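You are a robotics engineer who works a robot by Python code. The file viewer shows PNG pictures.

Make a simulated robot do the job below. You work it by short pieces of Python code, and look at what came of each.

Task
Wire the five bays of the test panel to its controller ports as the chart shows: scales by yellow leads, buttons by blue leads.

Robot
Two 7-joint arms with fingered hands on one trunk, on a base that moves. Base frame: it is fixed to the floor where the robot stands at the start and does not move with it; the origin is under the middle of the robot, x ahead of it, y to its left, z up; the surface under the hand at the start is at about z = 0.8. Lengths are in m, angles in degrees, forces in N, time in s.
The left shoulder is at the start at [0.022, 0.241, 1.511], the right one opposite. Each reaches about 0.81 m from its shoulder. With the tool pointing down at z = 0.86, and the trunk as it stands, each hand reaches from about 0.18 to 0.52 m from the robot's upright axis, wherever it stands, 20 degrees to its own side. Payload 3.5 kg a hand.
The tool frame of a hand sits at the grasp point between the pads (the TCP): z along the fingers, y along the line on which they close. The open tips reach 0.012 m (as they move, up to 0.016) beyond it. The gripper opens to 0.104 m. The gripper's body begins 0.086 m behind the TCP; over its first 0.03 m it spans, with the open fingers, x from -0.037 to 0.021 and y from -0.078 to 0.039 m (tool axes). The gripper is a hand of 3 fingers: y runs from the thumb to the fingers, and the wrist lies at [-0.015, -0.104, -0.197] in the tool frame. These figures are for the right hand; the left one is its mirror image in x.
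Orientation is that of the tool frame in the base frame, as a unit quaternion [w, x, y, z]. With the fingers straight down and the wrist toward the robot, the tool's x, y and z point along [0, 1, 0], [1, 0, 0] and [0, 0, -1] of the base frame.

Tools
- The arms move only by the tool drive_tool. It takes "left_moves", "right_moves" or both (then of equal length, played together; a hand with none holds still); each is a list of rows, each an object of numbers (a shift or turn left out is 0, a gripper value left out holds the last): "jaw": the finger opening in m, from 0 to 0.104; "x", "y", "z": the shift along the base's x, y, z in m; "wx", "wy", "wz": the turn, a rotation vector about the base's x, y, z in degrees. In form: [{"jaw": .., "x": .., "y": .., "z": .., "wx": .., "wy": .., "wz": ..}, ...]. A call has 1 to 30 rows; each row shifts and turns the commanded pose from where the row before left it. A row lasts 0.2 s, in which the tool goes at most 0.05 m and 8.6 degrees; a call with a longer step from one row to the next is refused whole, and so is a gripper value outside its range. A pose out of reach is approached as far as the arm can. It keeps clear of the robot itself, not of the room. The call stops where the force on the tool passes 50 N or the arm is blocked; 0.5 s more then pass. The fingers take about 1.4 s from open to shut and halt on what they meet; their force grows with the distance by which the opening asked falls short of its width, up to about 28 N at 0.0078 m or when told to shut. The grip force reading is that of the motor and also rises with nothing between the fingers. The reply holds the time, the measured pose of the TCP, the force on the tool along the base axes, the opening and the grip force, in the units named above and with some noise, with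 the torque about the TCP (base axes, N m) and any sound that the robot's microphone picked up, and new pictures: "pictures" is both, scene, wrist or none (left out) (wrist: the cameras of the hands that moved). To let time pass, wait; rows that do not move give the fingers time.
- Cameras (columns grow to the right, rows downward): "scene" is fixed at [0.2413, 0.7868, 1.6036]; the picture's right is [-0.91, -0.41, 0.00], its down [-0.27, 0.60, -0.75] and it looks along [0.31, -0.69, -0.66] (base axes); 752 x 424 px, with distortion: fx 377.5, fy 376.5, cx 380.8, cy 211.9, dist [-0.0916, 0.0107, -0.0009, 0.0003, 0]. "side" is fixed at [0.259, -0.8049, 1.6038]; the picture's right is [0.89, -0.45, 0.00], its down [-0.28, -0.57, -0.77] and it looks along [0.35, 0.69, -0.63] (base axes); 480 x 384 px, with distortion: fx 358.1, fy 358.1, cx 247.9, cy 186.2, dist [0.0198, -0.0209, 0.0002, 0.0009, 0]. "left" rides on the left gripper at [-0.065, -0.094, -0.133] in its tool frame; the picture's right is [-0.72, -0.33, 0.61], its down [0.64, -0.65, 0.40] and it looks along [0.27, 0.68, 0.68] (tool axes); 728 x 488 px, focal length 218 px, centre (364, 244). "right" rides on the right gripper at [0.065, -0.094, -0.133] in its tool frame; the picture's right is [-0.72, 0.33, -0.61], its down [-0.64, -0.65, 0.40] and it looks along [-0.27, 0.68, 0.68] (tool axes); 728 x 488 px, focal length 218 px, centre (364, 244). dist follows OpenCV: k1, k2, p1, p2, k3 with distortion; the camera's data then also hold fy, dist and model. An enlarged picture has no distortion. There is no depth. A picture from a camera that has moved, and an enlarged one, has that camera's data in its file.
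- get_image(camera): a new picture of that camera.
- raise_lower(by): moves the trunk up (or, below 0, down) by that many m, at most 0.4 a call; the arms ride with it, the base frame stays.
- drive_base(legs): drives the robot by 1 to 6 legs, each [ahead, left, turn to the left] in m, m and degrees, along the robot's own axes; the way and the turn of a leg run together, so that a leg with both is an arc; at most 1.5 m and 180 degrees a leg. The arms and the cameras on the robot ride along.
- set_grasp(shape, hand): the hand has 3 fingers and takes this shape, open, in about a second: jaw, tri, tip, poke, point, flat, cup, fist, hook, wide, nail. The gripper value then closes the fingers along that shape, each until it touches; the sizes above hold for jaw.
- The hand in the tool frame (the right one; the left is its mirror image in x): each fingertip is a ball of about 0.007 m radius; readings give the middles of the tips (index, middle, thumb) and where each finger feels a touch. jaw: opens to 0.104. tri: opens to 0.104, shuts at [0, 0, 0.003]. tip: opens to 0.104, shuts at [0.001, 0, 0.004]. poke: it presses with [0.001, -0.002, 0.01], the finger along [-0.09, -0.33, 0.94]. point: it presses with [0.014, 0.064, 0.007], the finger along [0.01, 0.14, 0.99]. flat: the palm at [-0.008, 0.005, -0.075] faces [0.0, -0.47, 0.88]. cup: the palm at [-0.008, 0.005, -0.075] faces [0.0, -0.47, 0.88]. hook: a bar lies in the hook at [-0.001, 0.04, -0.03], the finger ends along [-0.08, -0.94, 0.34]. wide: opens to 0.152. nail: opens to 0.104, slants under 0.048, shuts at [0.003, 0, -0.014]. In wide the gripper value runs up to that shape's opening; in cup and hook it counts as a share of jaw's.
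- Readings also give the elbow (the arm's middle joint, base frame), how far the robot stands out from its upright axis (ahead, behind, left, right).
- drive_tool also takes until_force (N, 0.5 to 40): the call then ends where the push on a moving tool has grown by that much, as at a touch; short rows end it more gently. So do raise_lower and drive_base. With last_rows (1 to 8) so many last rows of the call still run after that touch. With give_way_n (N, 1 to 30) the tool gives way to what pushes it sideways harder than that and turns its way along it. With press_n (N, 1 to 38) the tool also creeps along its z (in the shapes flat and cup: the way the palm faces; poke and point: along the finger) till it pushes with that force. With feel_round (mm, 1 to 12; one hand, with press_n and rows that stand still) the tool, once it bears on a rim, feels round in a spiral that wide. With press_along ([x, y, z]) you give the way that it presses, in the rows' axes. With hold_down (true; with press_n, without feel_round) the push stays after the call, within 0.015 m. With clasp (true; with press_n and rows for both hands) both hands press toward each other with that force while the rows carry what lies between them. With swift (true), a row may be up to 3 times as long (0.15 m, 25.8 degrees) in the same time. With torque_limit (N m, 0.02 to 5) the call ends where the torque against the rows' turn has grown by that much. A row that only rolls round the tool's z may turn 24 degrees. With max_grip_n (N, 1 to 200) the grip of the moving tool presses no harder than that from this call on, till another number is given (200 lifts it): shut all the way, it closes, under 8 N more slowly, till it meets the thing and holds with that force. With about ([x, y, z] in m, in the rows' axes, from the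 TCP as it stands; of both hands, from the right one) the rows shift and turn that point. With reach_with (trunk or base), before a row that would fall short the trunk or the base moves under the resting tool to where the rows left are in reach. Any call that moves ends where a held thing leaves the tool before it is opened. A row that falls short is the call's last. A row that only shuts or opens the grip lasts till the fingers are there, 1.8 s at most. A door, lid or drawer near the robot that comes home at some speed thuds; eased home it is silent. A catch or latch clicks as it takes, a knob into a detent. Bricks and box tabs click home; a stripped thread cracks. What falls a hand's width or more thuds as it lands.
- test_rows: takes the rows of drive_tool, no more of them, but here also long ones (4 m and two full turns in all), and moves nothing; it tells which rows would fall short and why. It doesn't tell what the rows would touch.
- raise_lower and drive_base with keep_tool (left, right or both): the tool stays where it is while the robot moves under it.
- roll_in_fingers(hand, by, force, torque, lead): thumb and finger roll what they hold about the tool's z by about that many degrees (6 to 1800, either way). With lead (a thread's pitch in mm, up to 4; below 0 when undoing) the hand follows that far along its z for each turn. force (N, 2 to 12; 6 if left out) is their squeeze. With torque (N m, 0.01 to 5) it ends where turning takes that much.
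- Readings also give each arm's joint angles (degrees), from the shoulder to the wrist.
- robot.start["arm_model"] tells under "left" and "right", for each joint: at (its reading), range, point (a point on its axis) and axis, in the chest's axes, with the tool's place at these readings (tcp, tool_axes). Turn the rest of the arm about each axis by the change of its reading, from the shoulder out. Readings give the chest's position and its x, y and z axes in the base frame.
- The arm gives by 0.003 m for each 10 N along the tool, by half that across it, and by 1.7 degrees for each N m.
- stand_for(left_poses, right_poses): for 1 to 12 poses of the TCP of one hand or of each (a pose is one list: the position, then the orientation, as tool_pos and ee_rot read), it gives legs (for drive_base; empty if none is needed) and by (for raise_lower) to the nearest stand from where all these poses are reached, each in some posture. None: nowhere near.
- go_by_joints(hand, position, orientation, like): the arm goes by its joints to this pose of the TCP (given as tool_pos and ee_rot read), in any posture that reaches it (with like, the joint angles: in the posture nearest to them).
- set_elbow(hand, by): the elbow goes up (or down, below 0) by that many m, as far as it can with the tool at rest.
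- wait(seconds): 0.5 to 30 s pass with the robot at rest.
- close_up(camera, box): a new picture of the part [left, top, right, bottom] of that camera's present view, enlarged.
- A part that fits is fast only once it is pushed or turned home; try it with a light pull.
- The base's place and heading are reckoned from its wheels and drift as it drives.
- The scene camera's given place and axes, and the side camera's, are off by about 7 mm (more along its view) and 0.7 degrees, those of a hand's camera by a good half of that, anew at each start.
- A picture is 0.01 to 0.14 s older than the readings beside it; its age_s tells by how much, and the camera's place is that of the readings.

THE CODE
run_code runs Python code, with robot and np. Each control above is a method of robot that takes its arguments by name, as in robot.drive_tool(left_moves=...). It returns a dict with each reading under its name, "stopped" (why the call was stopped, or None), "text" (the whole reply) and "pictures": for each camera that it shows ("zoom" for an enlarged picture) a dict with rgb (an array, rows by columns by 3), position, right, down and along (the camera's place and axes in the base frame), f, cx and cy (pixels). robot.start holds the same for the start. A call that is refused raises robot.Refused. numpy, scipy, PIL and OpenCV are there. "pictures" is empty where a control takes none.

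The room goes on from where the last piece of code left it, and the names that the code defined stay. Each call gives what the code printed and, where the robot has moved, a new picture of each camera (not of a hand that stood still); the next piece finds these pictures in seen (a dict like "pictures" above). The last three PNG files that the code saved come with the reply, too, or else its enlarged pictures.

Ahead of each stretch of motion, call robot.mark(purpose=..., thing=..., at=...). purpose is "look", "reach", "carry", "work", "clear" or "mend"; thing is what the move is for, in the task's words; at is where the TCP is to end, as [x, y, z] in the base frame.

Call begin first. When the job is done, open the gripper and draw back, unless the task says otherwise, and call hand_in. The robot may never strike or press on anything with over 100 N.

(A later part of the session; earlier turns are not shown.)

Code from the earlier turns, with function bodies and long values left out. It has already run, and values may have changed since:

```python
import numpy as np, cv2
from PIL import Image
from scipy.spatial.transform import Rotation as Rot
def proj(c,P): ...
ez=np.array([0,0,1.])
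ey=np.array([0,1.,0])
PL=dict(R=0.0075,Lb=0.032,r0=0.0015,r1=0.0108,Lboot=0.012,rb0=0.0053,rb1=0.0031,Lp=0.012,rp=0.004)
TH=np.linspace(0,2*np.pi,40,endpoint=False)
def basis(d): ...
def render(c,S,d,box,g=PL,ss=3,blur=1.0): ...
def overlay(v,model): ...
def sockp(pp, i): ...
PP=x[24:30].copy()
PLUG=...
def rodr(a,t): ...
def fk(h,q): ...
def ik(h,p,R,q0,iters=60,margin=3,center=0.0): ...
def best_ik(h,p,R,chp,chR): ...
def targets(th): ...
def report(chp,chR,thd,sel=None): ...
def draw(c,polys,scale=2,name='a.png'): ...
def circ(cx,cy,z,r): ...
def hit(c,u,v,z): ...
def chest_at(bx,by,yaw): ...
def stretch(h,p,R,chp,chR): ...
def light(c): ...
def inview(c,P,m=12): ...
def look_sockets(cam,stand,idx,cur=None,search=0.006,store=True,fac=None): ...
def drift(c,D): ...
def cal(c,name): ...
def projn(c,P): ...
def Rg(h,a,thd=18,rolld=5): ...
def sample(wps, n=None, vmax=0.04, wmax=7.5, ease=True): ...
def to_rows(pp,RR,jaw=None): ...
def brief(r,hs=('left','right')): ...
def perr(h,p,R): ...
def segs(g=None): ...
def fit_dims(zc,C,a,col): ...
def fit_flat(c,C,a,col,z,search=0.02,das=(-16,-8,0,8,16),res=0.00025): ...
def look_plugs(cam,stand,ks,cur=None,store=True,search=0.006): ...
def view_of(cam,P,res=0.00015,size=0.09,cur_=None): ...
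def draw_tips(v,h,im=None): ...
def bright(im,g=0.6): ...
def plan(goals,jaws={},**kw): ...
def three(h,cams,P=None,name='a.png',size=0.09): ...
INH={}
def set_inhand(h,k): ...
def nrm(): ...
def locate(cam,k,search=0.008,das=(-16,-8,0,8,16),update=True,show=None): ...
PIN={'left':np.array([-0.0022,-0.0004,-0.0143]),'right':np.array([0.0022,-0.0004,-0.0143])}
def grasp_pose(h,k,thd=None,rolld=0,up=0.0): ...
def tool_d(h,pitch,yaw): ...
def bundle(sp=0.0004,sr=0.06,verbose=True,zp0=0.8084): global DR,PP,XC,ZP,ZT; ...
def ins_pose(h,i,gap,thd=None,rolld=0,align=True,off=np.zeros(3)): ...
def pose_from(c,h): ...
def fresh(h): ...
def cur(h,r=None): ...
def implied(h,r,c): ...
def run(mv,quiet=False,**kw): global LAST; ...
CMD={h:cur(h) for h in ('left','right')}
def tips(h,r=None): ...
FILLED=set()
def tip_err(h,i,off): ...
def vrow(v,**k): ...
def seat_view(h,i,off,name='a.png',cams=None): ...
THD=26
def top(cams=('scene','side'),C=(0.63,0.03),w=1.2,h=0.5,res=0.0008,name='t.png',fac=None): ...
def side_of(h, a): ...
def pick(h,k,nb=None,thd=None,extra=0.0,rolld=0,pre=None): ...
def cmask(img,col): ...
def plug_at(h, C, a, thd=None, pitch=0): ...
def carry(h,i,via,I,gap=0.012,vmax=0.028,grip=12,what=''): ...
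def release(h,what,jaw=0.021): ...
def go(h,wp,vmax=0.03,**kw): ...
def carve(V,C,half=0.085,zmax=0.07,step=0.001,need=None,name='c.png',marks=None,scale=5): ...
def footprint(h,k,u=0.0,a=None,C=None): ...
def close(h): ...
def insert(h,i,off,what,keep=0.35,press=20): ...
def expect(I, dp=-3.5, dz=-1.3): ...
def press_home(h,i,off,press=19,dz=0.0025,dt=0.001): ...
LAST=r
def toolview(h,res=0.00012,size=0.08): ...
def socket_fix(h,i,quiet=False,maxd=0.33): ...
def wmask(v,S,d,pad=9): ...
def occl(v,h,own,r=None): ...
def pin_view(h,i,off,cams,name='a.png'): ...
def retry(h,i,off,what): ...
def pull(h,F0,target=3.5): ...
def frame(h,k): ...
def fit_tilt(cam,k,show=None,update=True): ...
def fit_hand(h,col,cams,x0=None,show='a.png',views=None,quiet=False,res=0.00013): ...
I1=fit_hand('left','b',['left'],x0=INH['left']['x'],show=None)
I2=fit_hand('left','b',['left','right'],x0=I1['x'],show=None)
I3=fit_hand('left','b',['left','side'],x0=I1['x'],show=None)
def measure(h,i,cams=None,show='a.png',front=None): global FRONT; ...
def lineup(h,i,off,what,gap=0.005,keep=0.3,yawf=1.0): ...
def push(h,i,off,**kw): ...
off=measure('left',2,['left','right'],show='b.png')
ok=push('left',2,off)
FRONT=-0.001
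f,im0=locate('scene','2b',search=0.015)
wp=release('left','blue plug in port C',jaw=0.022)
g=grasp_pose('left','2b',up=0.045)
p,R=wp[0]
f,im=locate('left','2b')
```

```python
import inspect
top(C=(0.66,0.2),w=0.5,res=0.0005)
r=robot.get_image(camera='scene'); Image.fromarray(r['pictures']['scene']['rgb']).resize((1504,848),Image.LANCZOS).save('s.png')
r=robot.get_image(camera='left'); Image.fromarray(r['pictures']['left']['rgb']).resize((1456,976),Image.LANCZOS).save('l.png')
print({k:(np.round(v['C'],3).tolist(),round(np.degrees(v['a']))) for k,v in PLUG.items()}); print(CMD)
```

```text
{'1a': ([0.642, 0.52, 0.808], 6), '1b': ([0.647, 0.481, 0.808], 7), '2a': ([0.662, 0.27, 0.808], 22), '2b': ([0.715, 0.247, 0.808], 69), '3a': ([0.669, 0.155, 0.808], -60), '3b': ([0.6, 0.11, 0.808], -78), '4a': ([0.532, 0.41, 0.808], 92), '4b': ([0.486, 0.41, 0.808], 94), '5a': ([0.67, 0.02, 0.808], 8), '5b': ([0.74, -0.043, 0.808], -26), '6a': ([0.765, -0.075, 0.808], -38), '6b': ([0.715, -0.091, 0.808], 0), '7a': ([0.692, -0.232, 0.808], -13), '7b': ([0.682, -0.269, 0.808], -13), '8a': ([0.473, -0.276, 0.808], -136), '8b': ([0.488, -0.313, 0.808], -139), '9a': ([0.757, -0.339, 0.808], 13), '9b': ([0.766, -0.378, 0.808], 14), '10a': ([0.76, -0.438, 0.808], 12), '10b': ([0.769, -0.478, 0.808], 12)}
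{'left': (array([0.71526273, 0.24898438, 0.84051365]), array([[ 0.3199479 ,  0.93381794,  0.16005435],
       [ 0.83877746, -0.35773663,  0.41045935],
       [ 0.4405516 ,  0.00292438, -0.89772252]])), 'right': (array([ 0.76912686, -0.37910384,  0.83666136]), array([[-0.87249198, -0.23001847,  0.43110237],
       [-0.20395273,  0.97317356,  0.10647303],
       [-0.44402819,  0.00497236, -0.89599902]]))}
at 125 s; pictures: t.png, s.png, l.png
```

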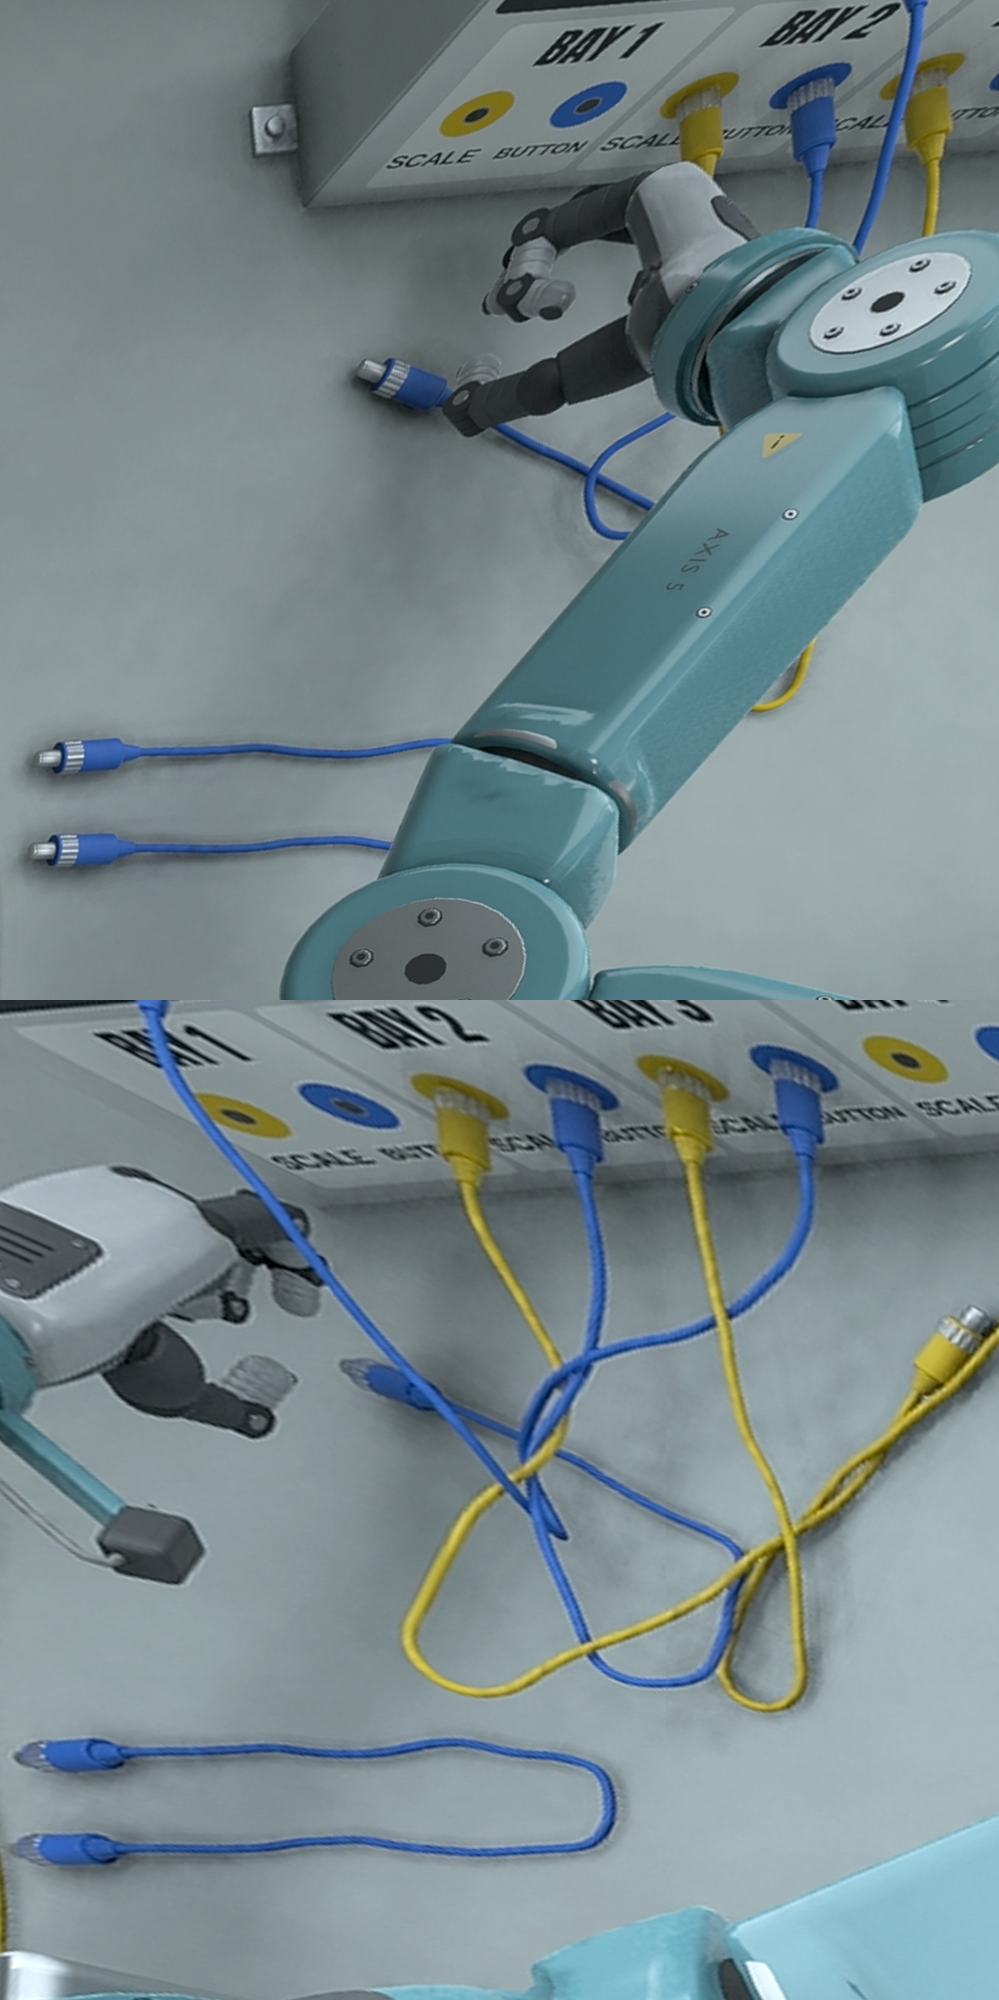

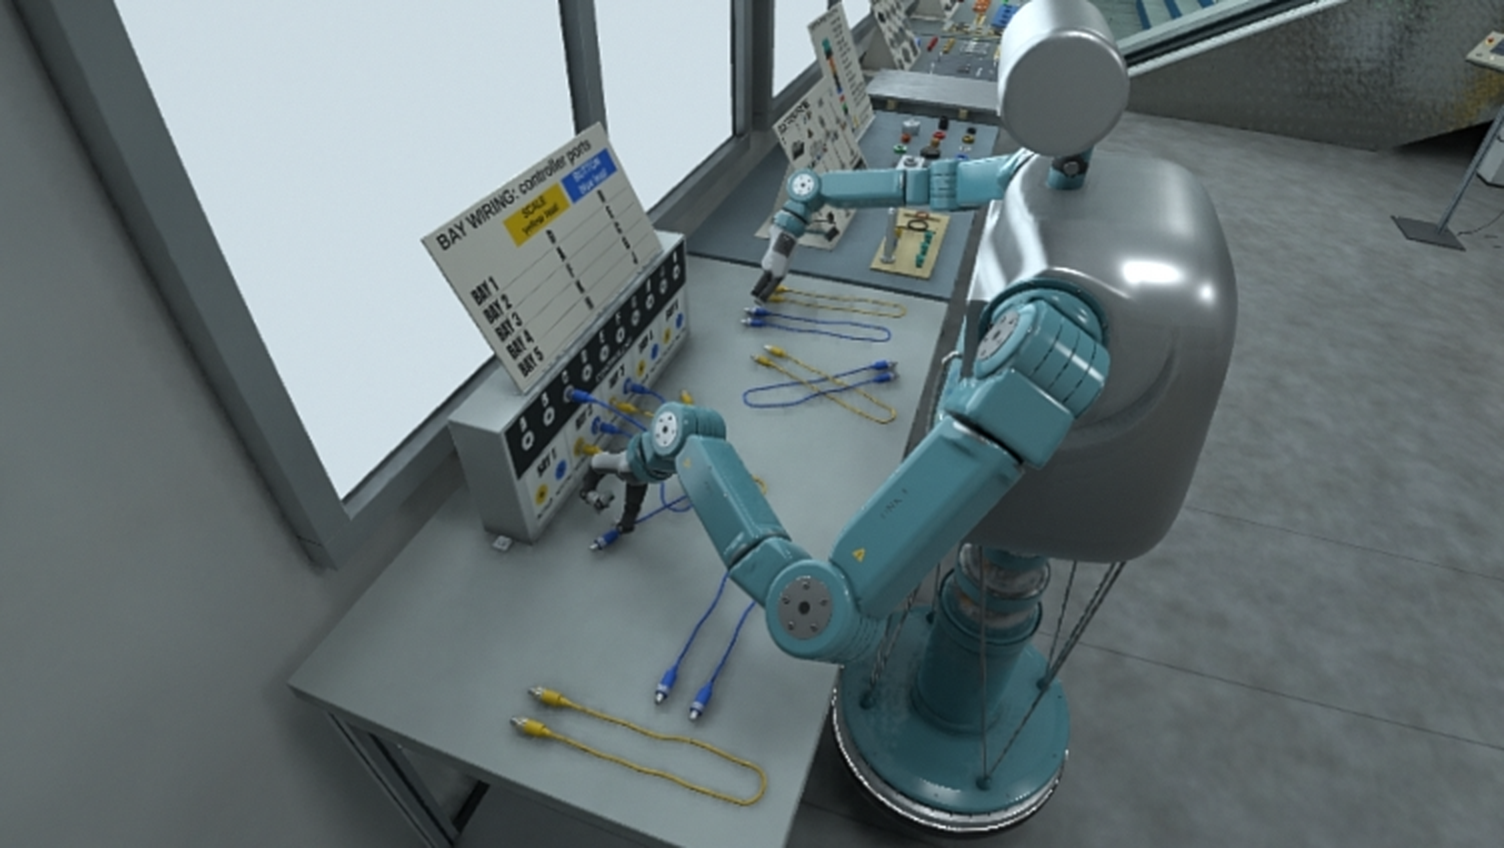

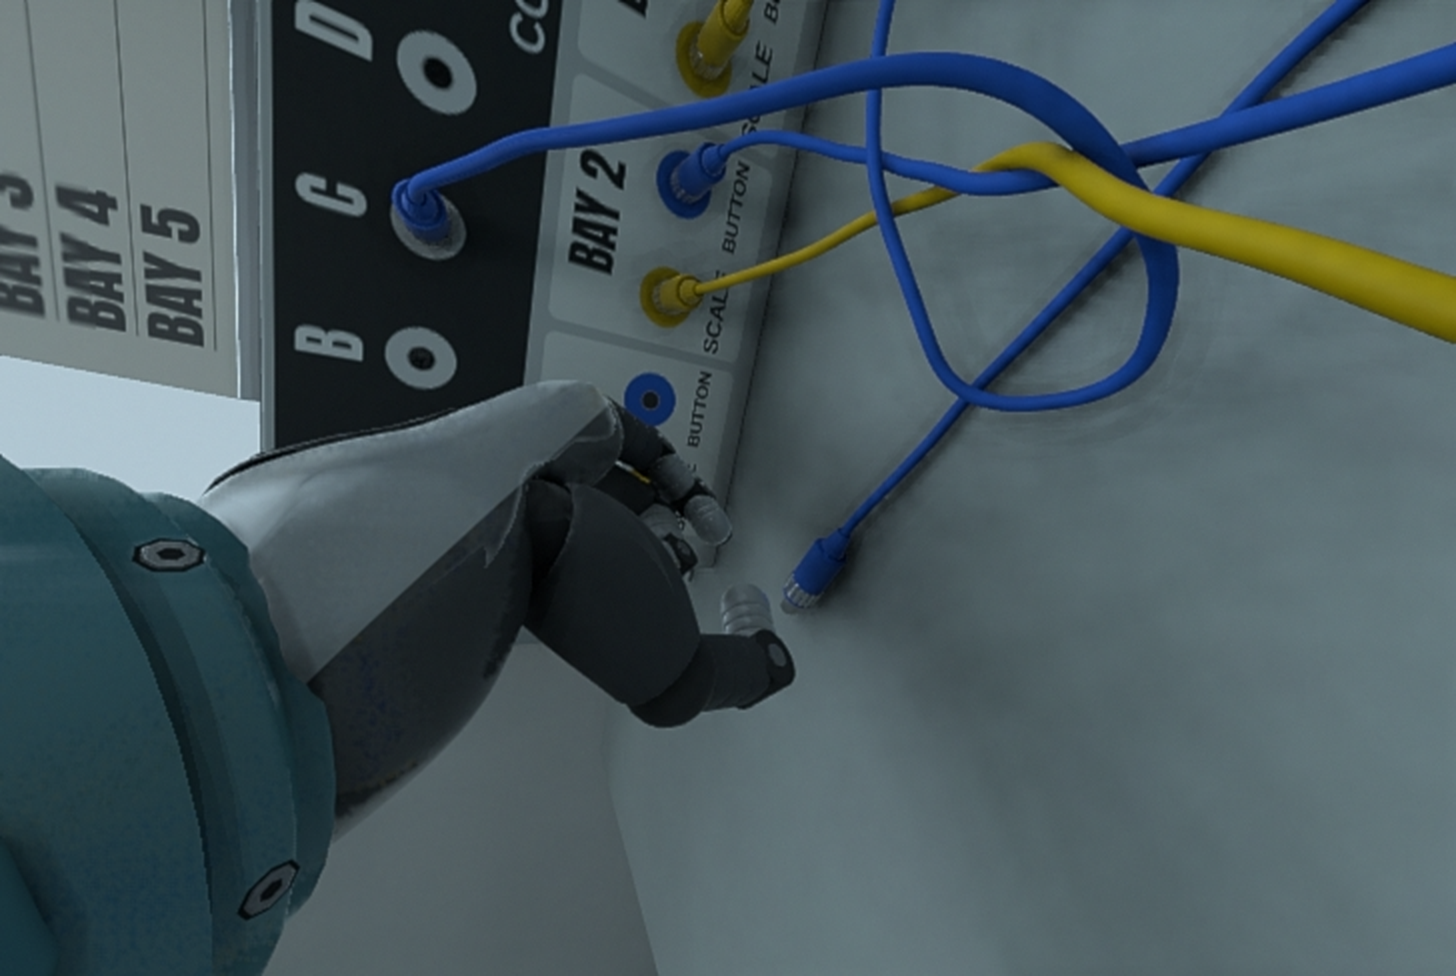

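```python
FRONT=-0.001
f,im=locate('left','2b',search=0.004,das=(-4,0,4))
robot.mark(purpose='reach',thing='free plug of the blue lead of bay 2',at=grasp_pose('left','2b')[0].tolist())
ok=pick('left','2b'); print(ok)
I=fit_hand('left','b',['left','scene'],x0=[18.5,0,0,THD,0],show='a.png')
```

```text
2b left C [0.7147 0.2473 0.8084] moved [ 0. -0.] a 68.9 err 0.08
left at [0.7151 0.2502 0.7987] miss [-1.4 -0.9  0.1] [ 0.02  0.   -0.53] F [0.3, -0.2, -0.4] w 0.022 gf 0.1 touch None elbow z 0.997 q [34, 38, -45, 99, 11, -61, 13]
left at [0.7157 0.2517 0.7967] miss [ 0.5  1.5 -2. ] [-0.05 -0.17  0.1 ] F [-0.32, 0.14, 1.8] w 0.0101 gf 6.6 touch [[-0.0028, 0.0063, -0.011], None, [-0.0029, -0.0086, -0.015]] elbow z 0.9974 q [33, 38, -45, 98, 11, -60, 13]
tips over table [6.9 8.8]
True
in hand left ['left', 'scene'] [18.8, 0.0, 0.7, 25.2, -2.0, -0.7, 0.3] err [0.094, 0.312] tip [25.1 -2.3 -2.3]
at 129 s; pictures: scene, left, side, a.png
```

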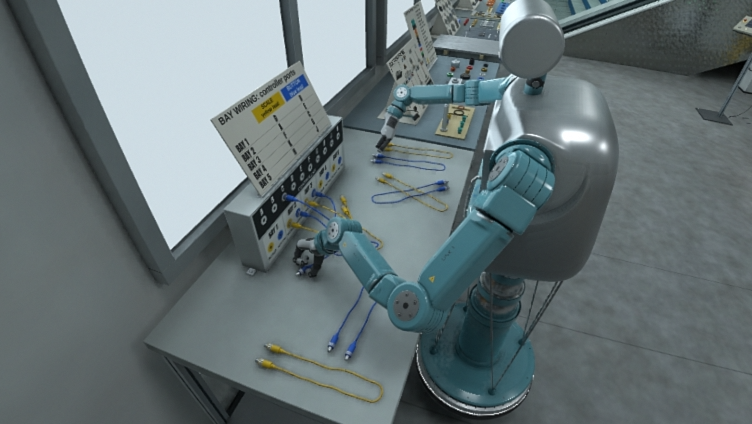

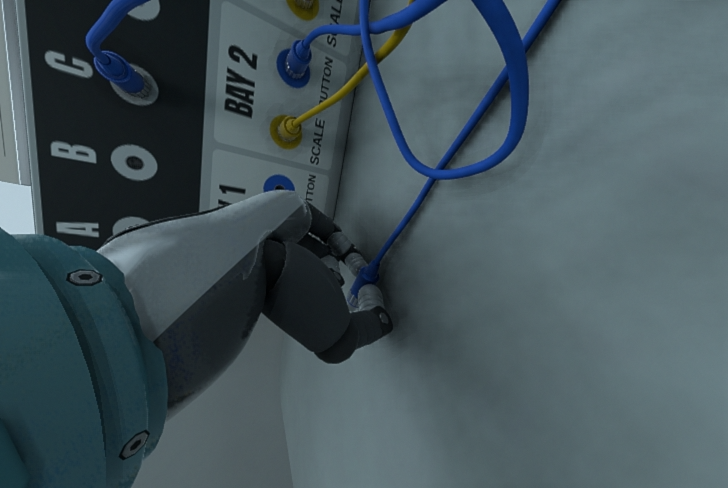

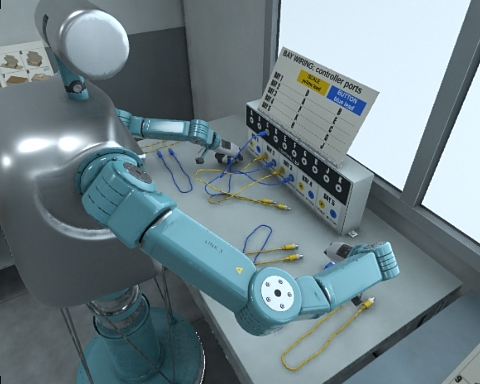

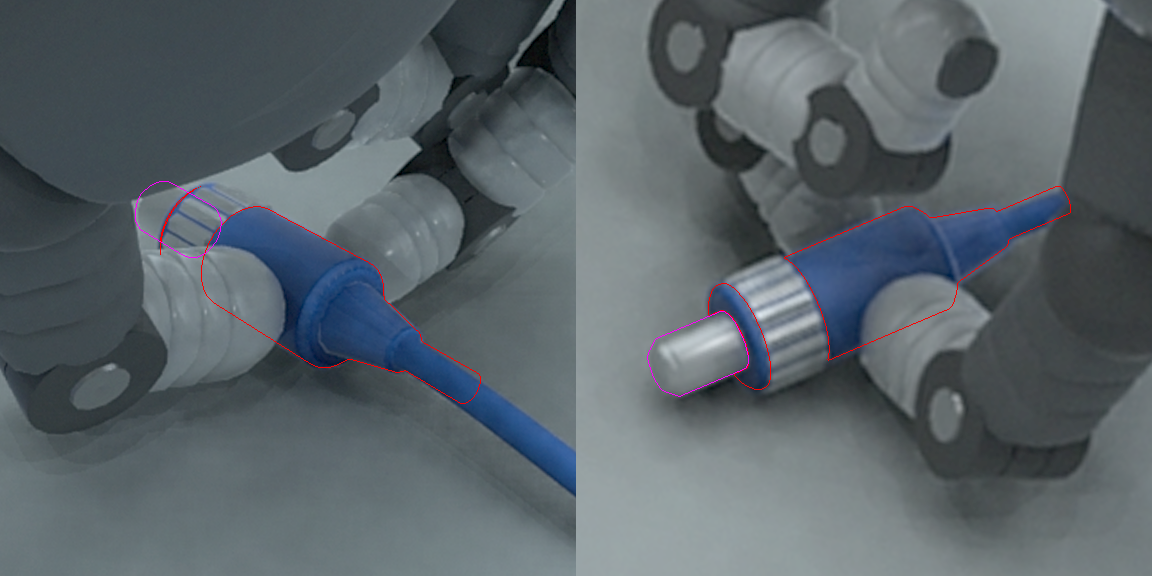

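```python
h='left'; what='blue lead of bay 2 to port E'
rad=np.radians
via=[plug_at(h,[0.700,0.240,0.86],rad(62)),plug_at(h,[0.668,0.195,0.955],rad(40)),plug_at(h,[0.672,0.105,0.985],rad(17)),plug_at(h,[0.725,0.048,0.975],rad(5))]
r=carry(h,4,via,expect(I),what=what,grip=14)
if r: off=measure(h,4,['left','side'])
```

```text
left at [0.7954 0.0394 0.9453] miss [ 1.8 -0.6 -3.4] [-0.19  0.09  0.07] F [-0.5, 0.1, 0.4] w 0.0087 gf 13.7 touch [[-0.0019, 0.0057, -0.0117], None, [-0.0017, -0.0081, -0.0154]] elbow z 1.0821 q [67, 18, -52, 73, 73, -66, -60]
in hand left ['left', 'side'] [19.2, -0.2, 1.2, 16.9, -0.2, 0.5, 1.0] err [0.147, 0.115] tip [27.1 -1.3 -6.7]
rings [('C', 13), ('D', 48), ('y2', 24), ('b2', 38), ('y3', 37), ('b3', 37), ('y4', 34)] -> socket offset [0.57 1.08 0.13] median 0.08
{'gap': 11.2, 'left': -2.7, 'up': 0.6, 'yaw': -1.6, 'pitch': 4.7}
at 133 s; pictures: scene, left, side, a.png
```

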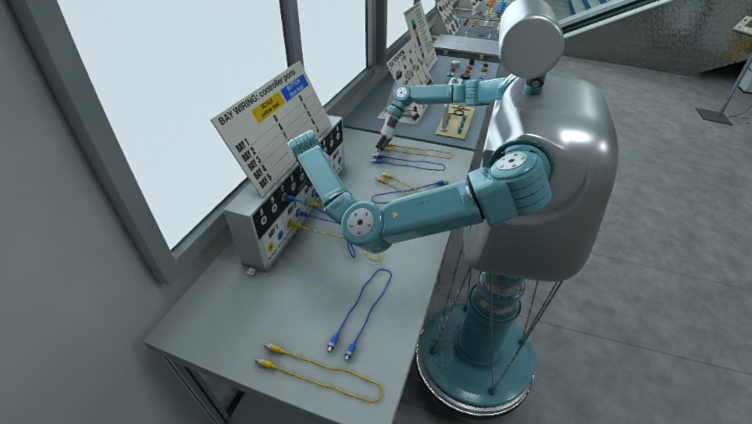

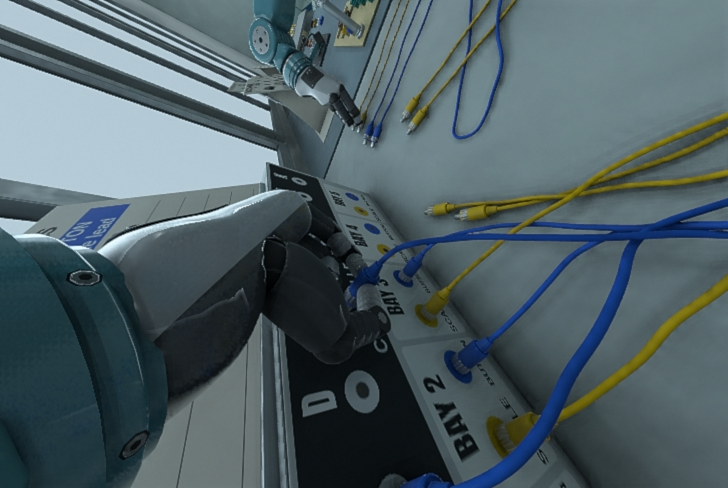

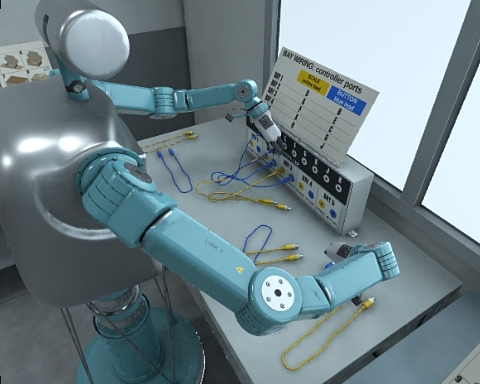

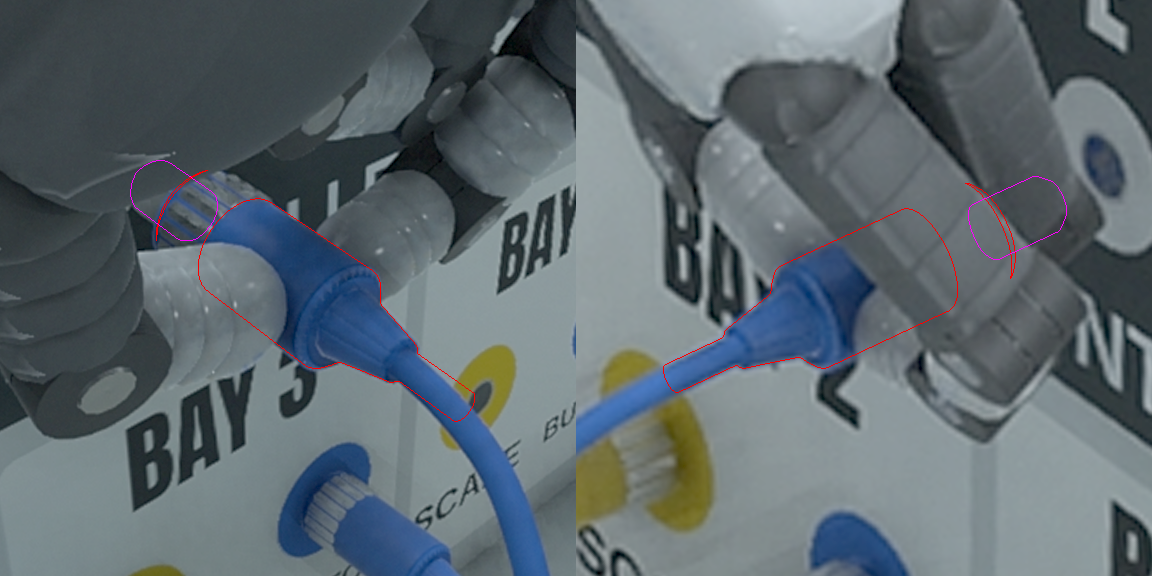

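```python
lineup(h,4,off,what)
off=measure(h,4,['left','side'])
e=tip_err(h,4,off)
if abs(e['left'])<2.5 and abs(e['up'])<2.5 and abs(e['yaw'])<4 and abs(e['pitch'])<4.5:
    ok=push(h,4,off); print(ok,FILLED)
    seat_view(h,4,off,name='b.png',cams=['left','side'])
```

```text
in hand left ['left', 'side'] [18.5, 0.1, 1.4, 17.6, 1.7, 1.0, 1.4] err [0.156, 0.128] tip [26.3 -0.7 -6.7]
rings [('C', 16), ('D', 48), ('y2', 26), ('b2', 38), ('y3', 37), ('b3', 37), ('y4', 34)] -> socket offset [-0.19  0.63  0.49] median 0.08
{'gap': 5.9, 'left': 0.2, 'up': 0.4, 'yaw': -1.9, 'pitch': 0.6}
left at [0.8121 0.0431 0.9458] miss [-5.2 -0.6 -0.7] [-0.06 -0.12  0.07] F [-0.9, -0.4, -0.9] w 0.0086 gf 15.9 touch [[-0.0015, 0.0049, -0.0121], None, [-0.003, -0.0085, -0.0146]] elbow z 1.0961 q [71, 15, -52, 63, 75, -68, -62]
  > stopped in row 9 (left hand): the force on the tool changed by as much as was asked; the commanded pose now lies on the row's line, as far along as the tool got
{'gap': -6.8, 'left': -0.1, 'up': -0.7, 'yaw': -1.8, 'pitch': 0.7}
left at [0.8185 0.0428 0.9477] miss [ 6.5 -1.3 -0.6] [ 0.13  0.33 -0.48] F [-11.15, -4.14, -2.5] w 0.0078 gf 24.4 touch [[-0.0021, 0.0057, -0.0117], None, [-0.0052, -0.008, -0.0155]] elbow z 1.0962 q [72, 13, -51, 58, 76, -68, -65]
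  > heard: snap
[-15.1, -3.6, -2.3] [0.01, -0.17, -0.03] {'gap': np.float64(-13.2), 'left': np.float64(-1.2), 'up': np.float64(1.1), 'yaw': np.float64(-2.3), 'pitch': np.float64(0.4)}
pull 2.8 w 0.0068
True {2, 4, 12, 13, 14, 15}
at 140 s; pictures: scene, left, side, a.png, b.png
```

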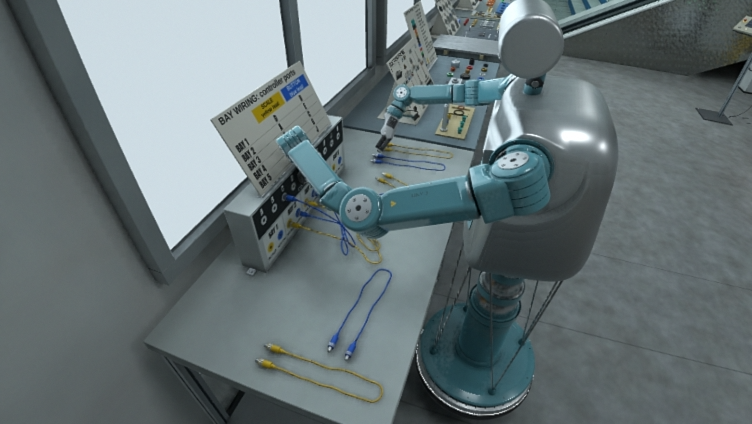

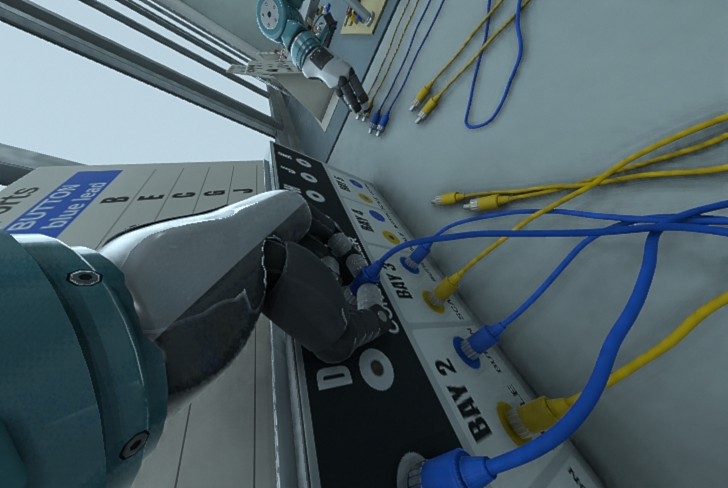

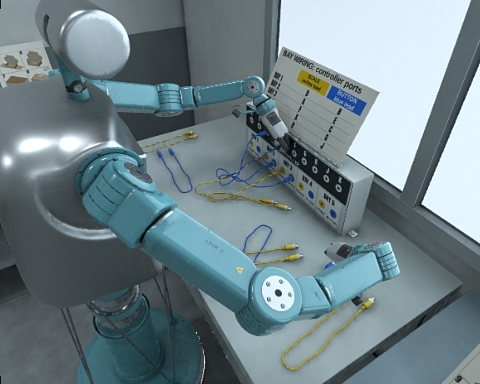

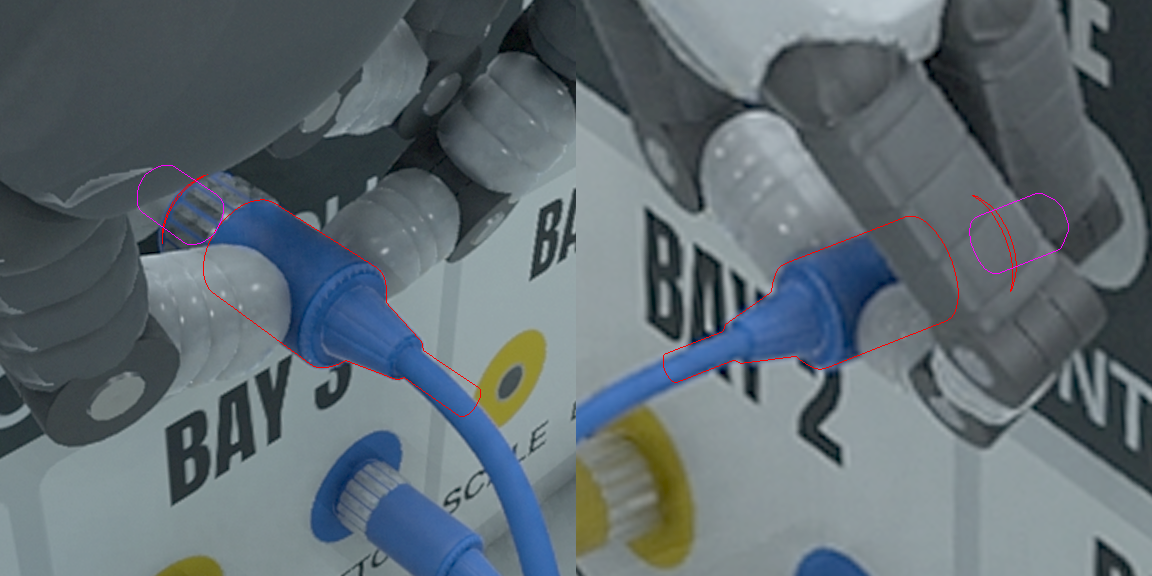

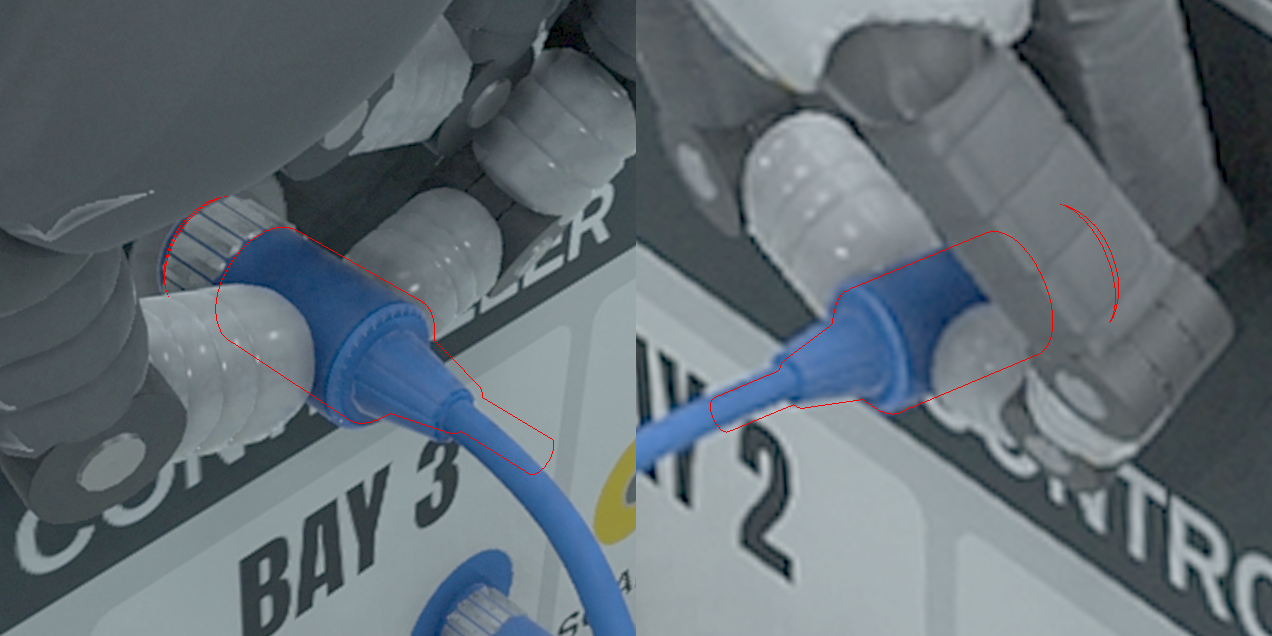

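```python
FRONT=-0.001
ims=[]
for k in ['4a','4b','1a','1b']:
    f,im=locate('scene',k,search=0.005,das=(-6,0,6)); ims.append(cv2.resize(im,(400,400)))
Image.fromarray(np.hstack(ims)).save('a.png')
n=nrm(); p,R=CMD['left']
wp=[(p-0.008*n+0.014*ez,R),(p-0.035*n+0.04*ez,R)]
g=grasp_pose('left','4b',up=0.045)
wps=wp+[plug_at('left',[0.66,0.17,1.01],rad(35)),plug_at('left',[0.54,0.33,0.93],rad(75)),g]
mv=plan({'left':wps},vmax=0.045); print(len(mv['left_moves'])); print(robot.test_rows(**mv)['text'])
```

```text
4a scene C [0.531  0.4077 0.8084] moved [-1.  -1.9] a 94.0 err 0.07
4b scene C [0.4843 0.4104 0.8084] moved [-2.1  0.3] a 91.6 err 0.07
1a scene C [0.6424 0.5204 0.8084] moved [-0.  0.] a 6.1 err 0.08
1b scene C [0.6468 0.4805 0.8084] moved [-0.  -0.1] a 6.1 err 0.07
15
every row is in reach
left fingertips at the last pose, as now bent (base frame): [[0.494, 0.407, 0.853], [0.482, 0.397, 0.899], [0.471, 0.406, 0.855]]
at 140 s; pictures: scene, side, a.png
```

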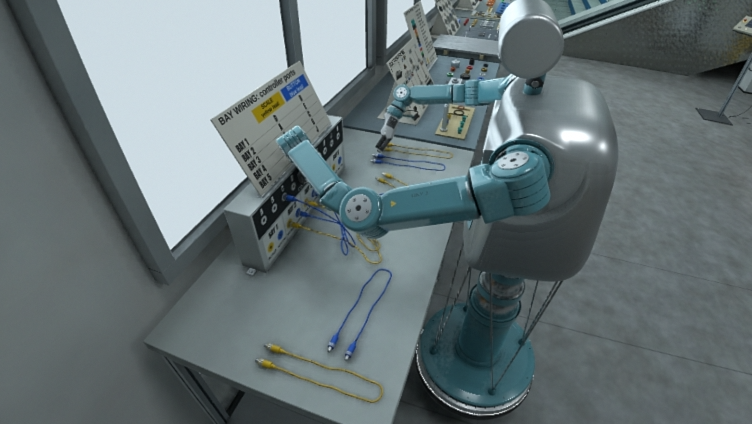

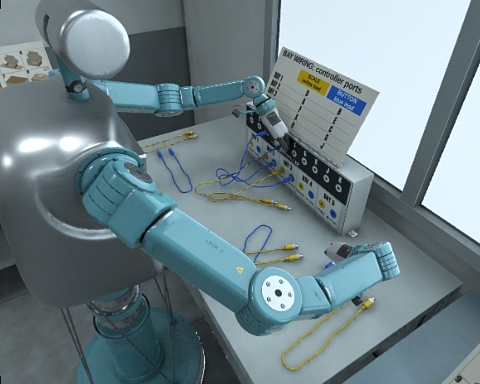

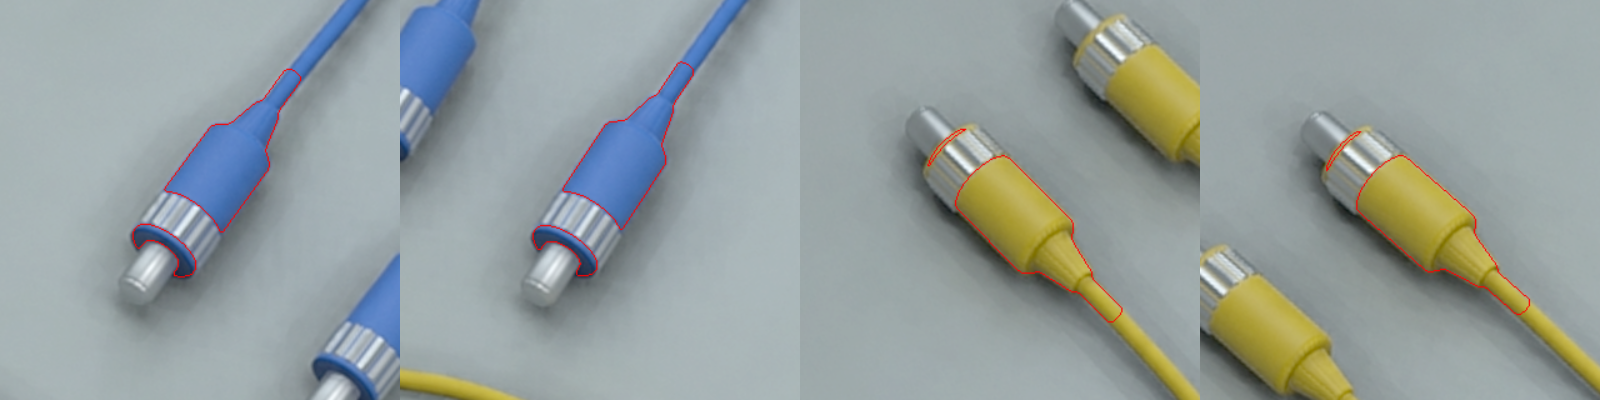

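```python
wp=release('left',what,0.022)
g=grasp_pose('left','4b',up=0.045)
robot.mark(purpose='reach',thing='plug of a blue lead for bay 1 BUTTON',at=grasp_pose('left','4b')[0].tolist())
r=go('left',wp+[plug_at('left',[0.66,0.17,1.01],rad(35)),plug_at('left',[0.54,0.33,0.93],rad(75)),g],vmax=0.042)
FRONT=-0.001
ims=[]
for k in ['4a','4b']:
    f,im=locate('left',k,search=0.005,das=(-6,0,6)); ims.append(cv2.resize(im,(500,500)))
Image.fromarray(np.hstack(ims)).save('a.png')
```

```text
left at [0.4835 0.4131 0.8438] miss [-1.1 -1.5  2.3] [ 0.01 -0.22 -0.05] F [-0.2, 1.2, 0.9] w 0.0221 gf 0.1 touch None elbow z 1.2096 q [8, 94, -52, 134, -1, -59, 75]
4a left C [0.5311 0.4063 0.8084] moved [ 0.1 -1.4] a 94.4 err 0.08
4b left C [0.4844 0.4088 0.8084] moved [ 0.1 -1.6] a 92.0 err 0.11
at 145 s; pictures: scene, left, side, a.png
```

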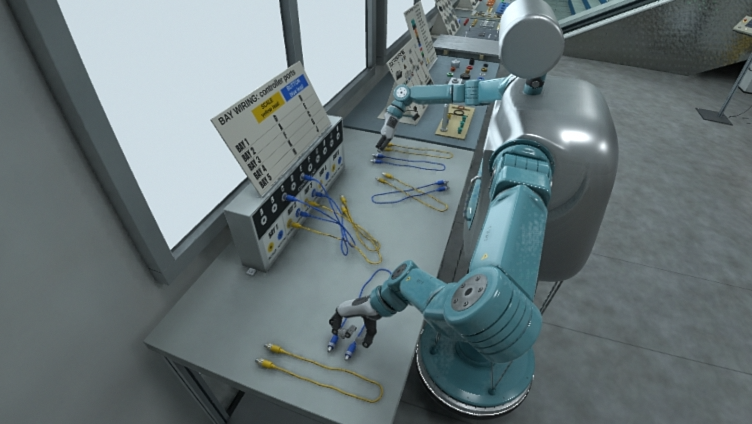

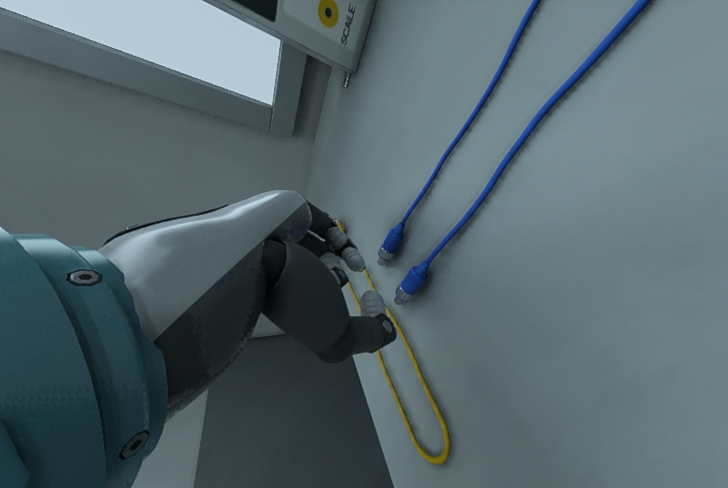

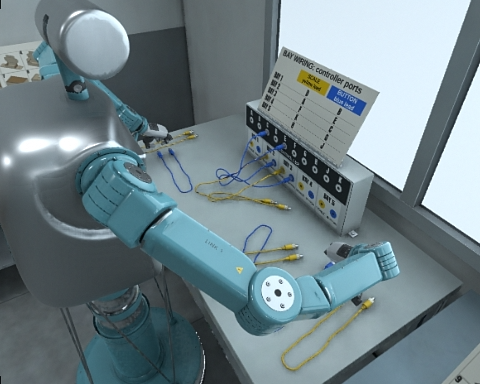

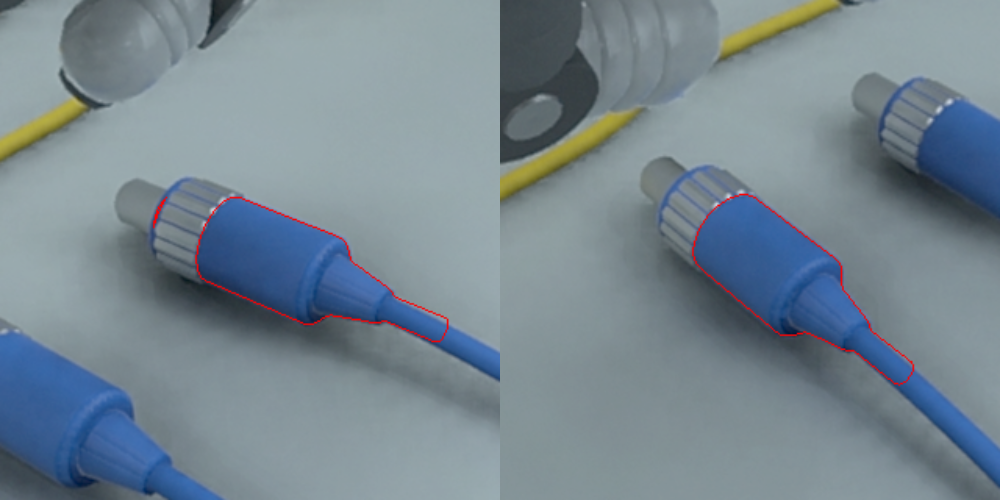

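```python
ok=pick('left','4b','4a'); print(ok)
I=fit_hand('left','b',['left','scene'],x0=[18.5,0,0,THD,0],show='a.png')
```

```text
twin at 46.6 shift 1.4
left at [0.4843 0.4139 0.797 ] miss [ 1.1  0.9 -1.5] [0.2  0.4  0.03] F [-0.3, -1.1, -0.3] w 0.0221 gf 0.1 touch None elbow z 1.1617 q [6, 85, -53, 127, -5, -59, 72]
left at [0.4847 0.4137 0.7953] miss [ 0.4 -0.2 -1.7] [ 0.05  0.03 -0.13] F [0.09, 0.33, 1.43] w 0.0111 gf 4.0 touch [[-0.0033, 0.0074, -0.0108], None, [-0.0029, -0.0085, -0.0142]] elbow z 1.1614 q [6, 85, -53, 127, -5, -59, 72]
tips over table [5.5 7.1]
True
in hand left ['left', 'scene'] [17.7, -0.0, 1.3, 25.4, 0.0, -0.5, 1.4] err [0.108, 0.353] tip [24.3 -0.7 -3.1]
at 148 s; pictures: scene, left, side, a.png
```

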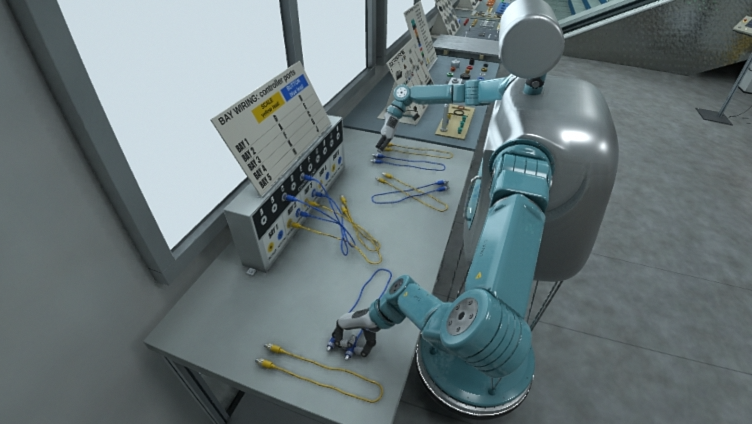

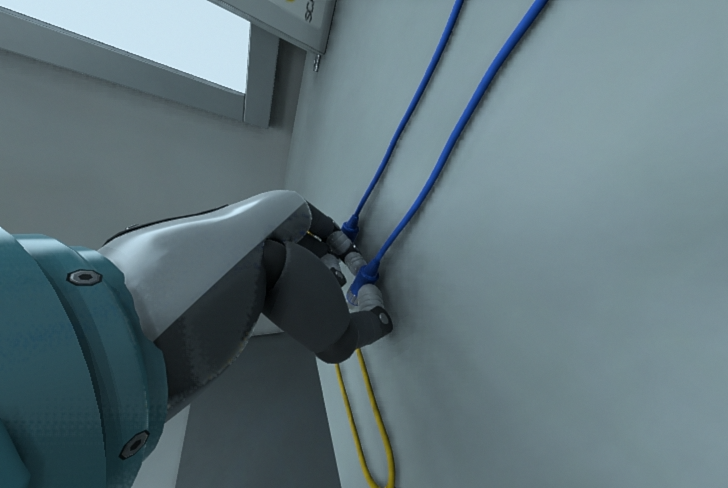

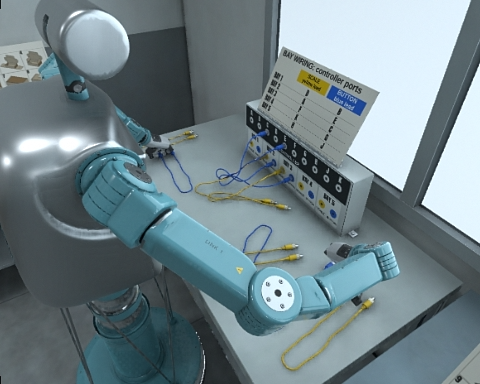

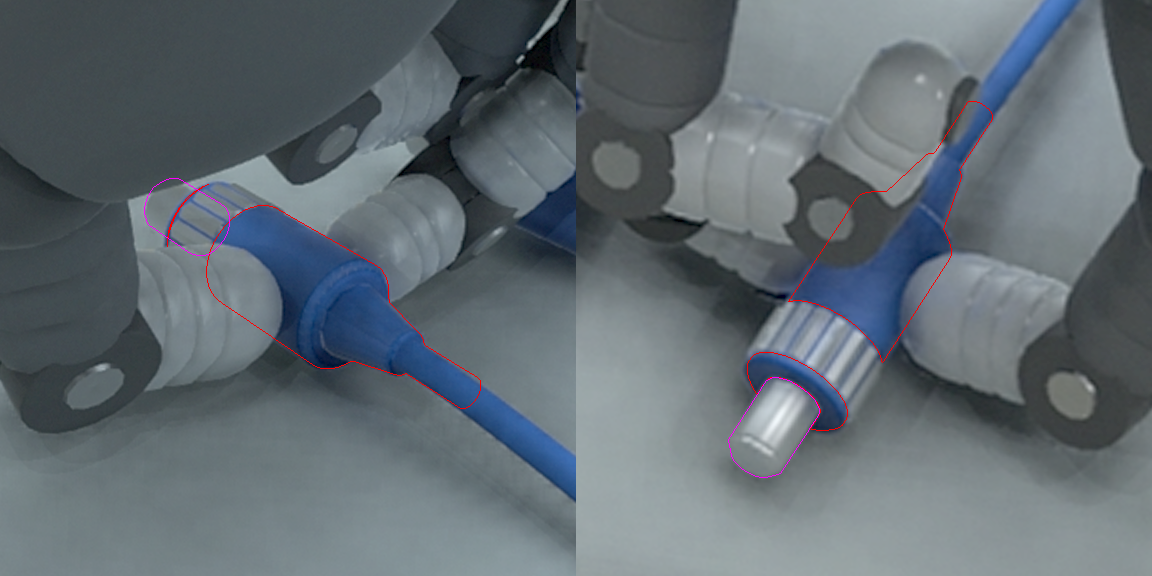

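```python
h='left'; what='blue lead to bay 1 BUTTON'; i=11
via=[plug_at(h,[0.500,0.402,0.855],rad(86)),plug_at(h,[0.62,0.335,0.885],rad(52)),plug_at(h,[0.715,0.225,0.875],rad(14))]
r=carry(h,i,via,expect(I,dp=-5),what=what,grip=14)
if r: off=measure(h,i,['left','side'])
```

```text
left at [0.7829 0.1957 0.846 ] miss [ 1.7 -0.7 -2. ] [-0.49  0.13  0.07] F [0.2, 0.8, -0.2] w 0.0086 gf 6.4 touch [[-0.0018, 0.0059, -0.0104], None, [-0.003, -0.0078, -0.0131]] elbow z 1.0622 q [60, 33, -53, 63, 90, -59, -85]
in hand left ['left', 'side'] [18.3, -0.4, -0.3, 20.9, -1.7, 0.3, -0.1] err [0.073, 0.283] tip [25.1 -2.2 -3.5]
rings [('A', 16), ('D', 11), ('E', 32), ('y1', 48)] -> socket offset [-0.45 -0.18 -0.15] median 0.11
{'gap': 9.9, 'left': 1.0, 'up': -2.6, 'yaw': 1.8, 'pitch': -0.7}
at 152 s; pictures: scene, left, side, a.png
```

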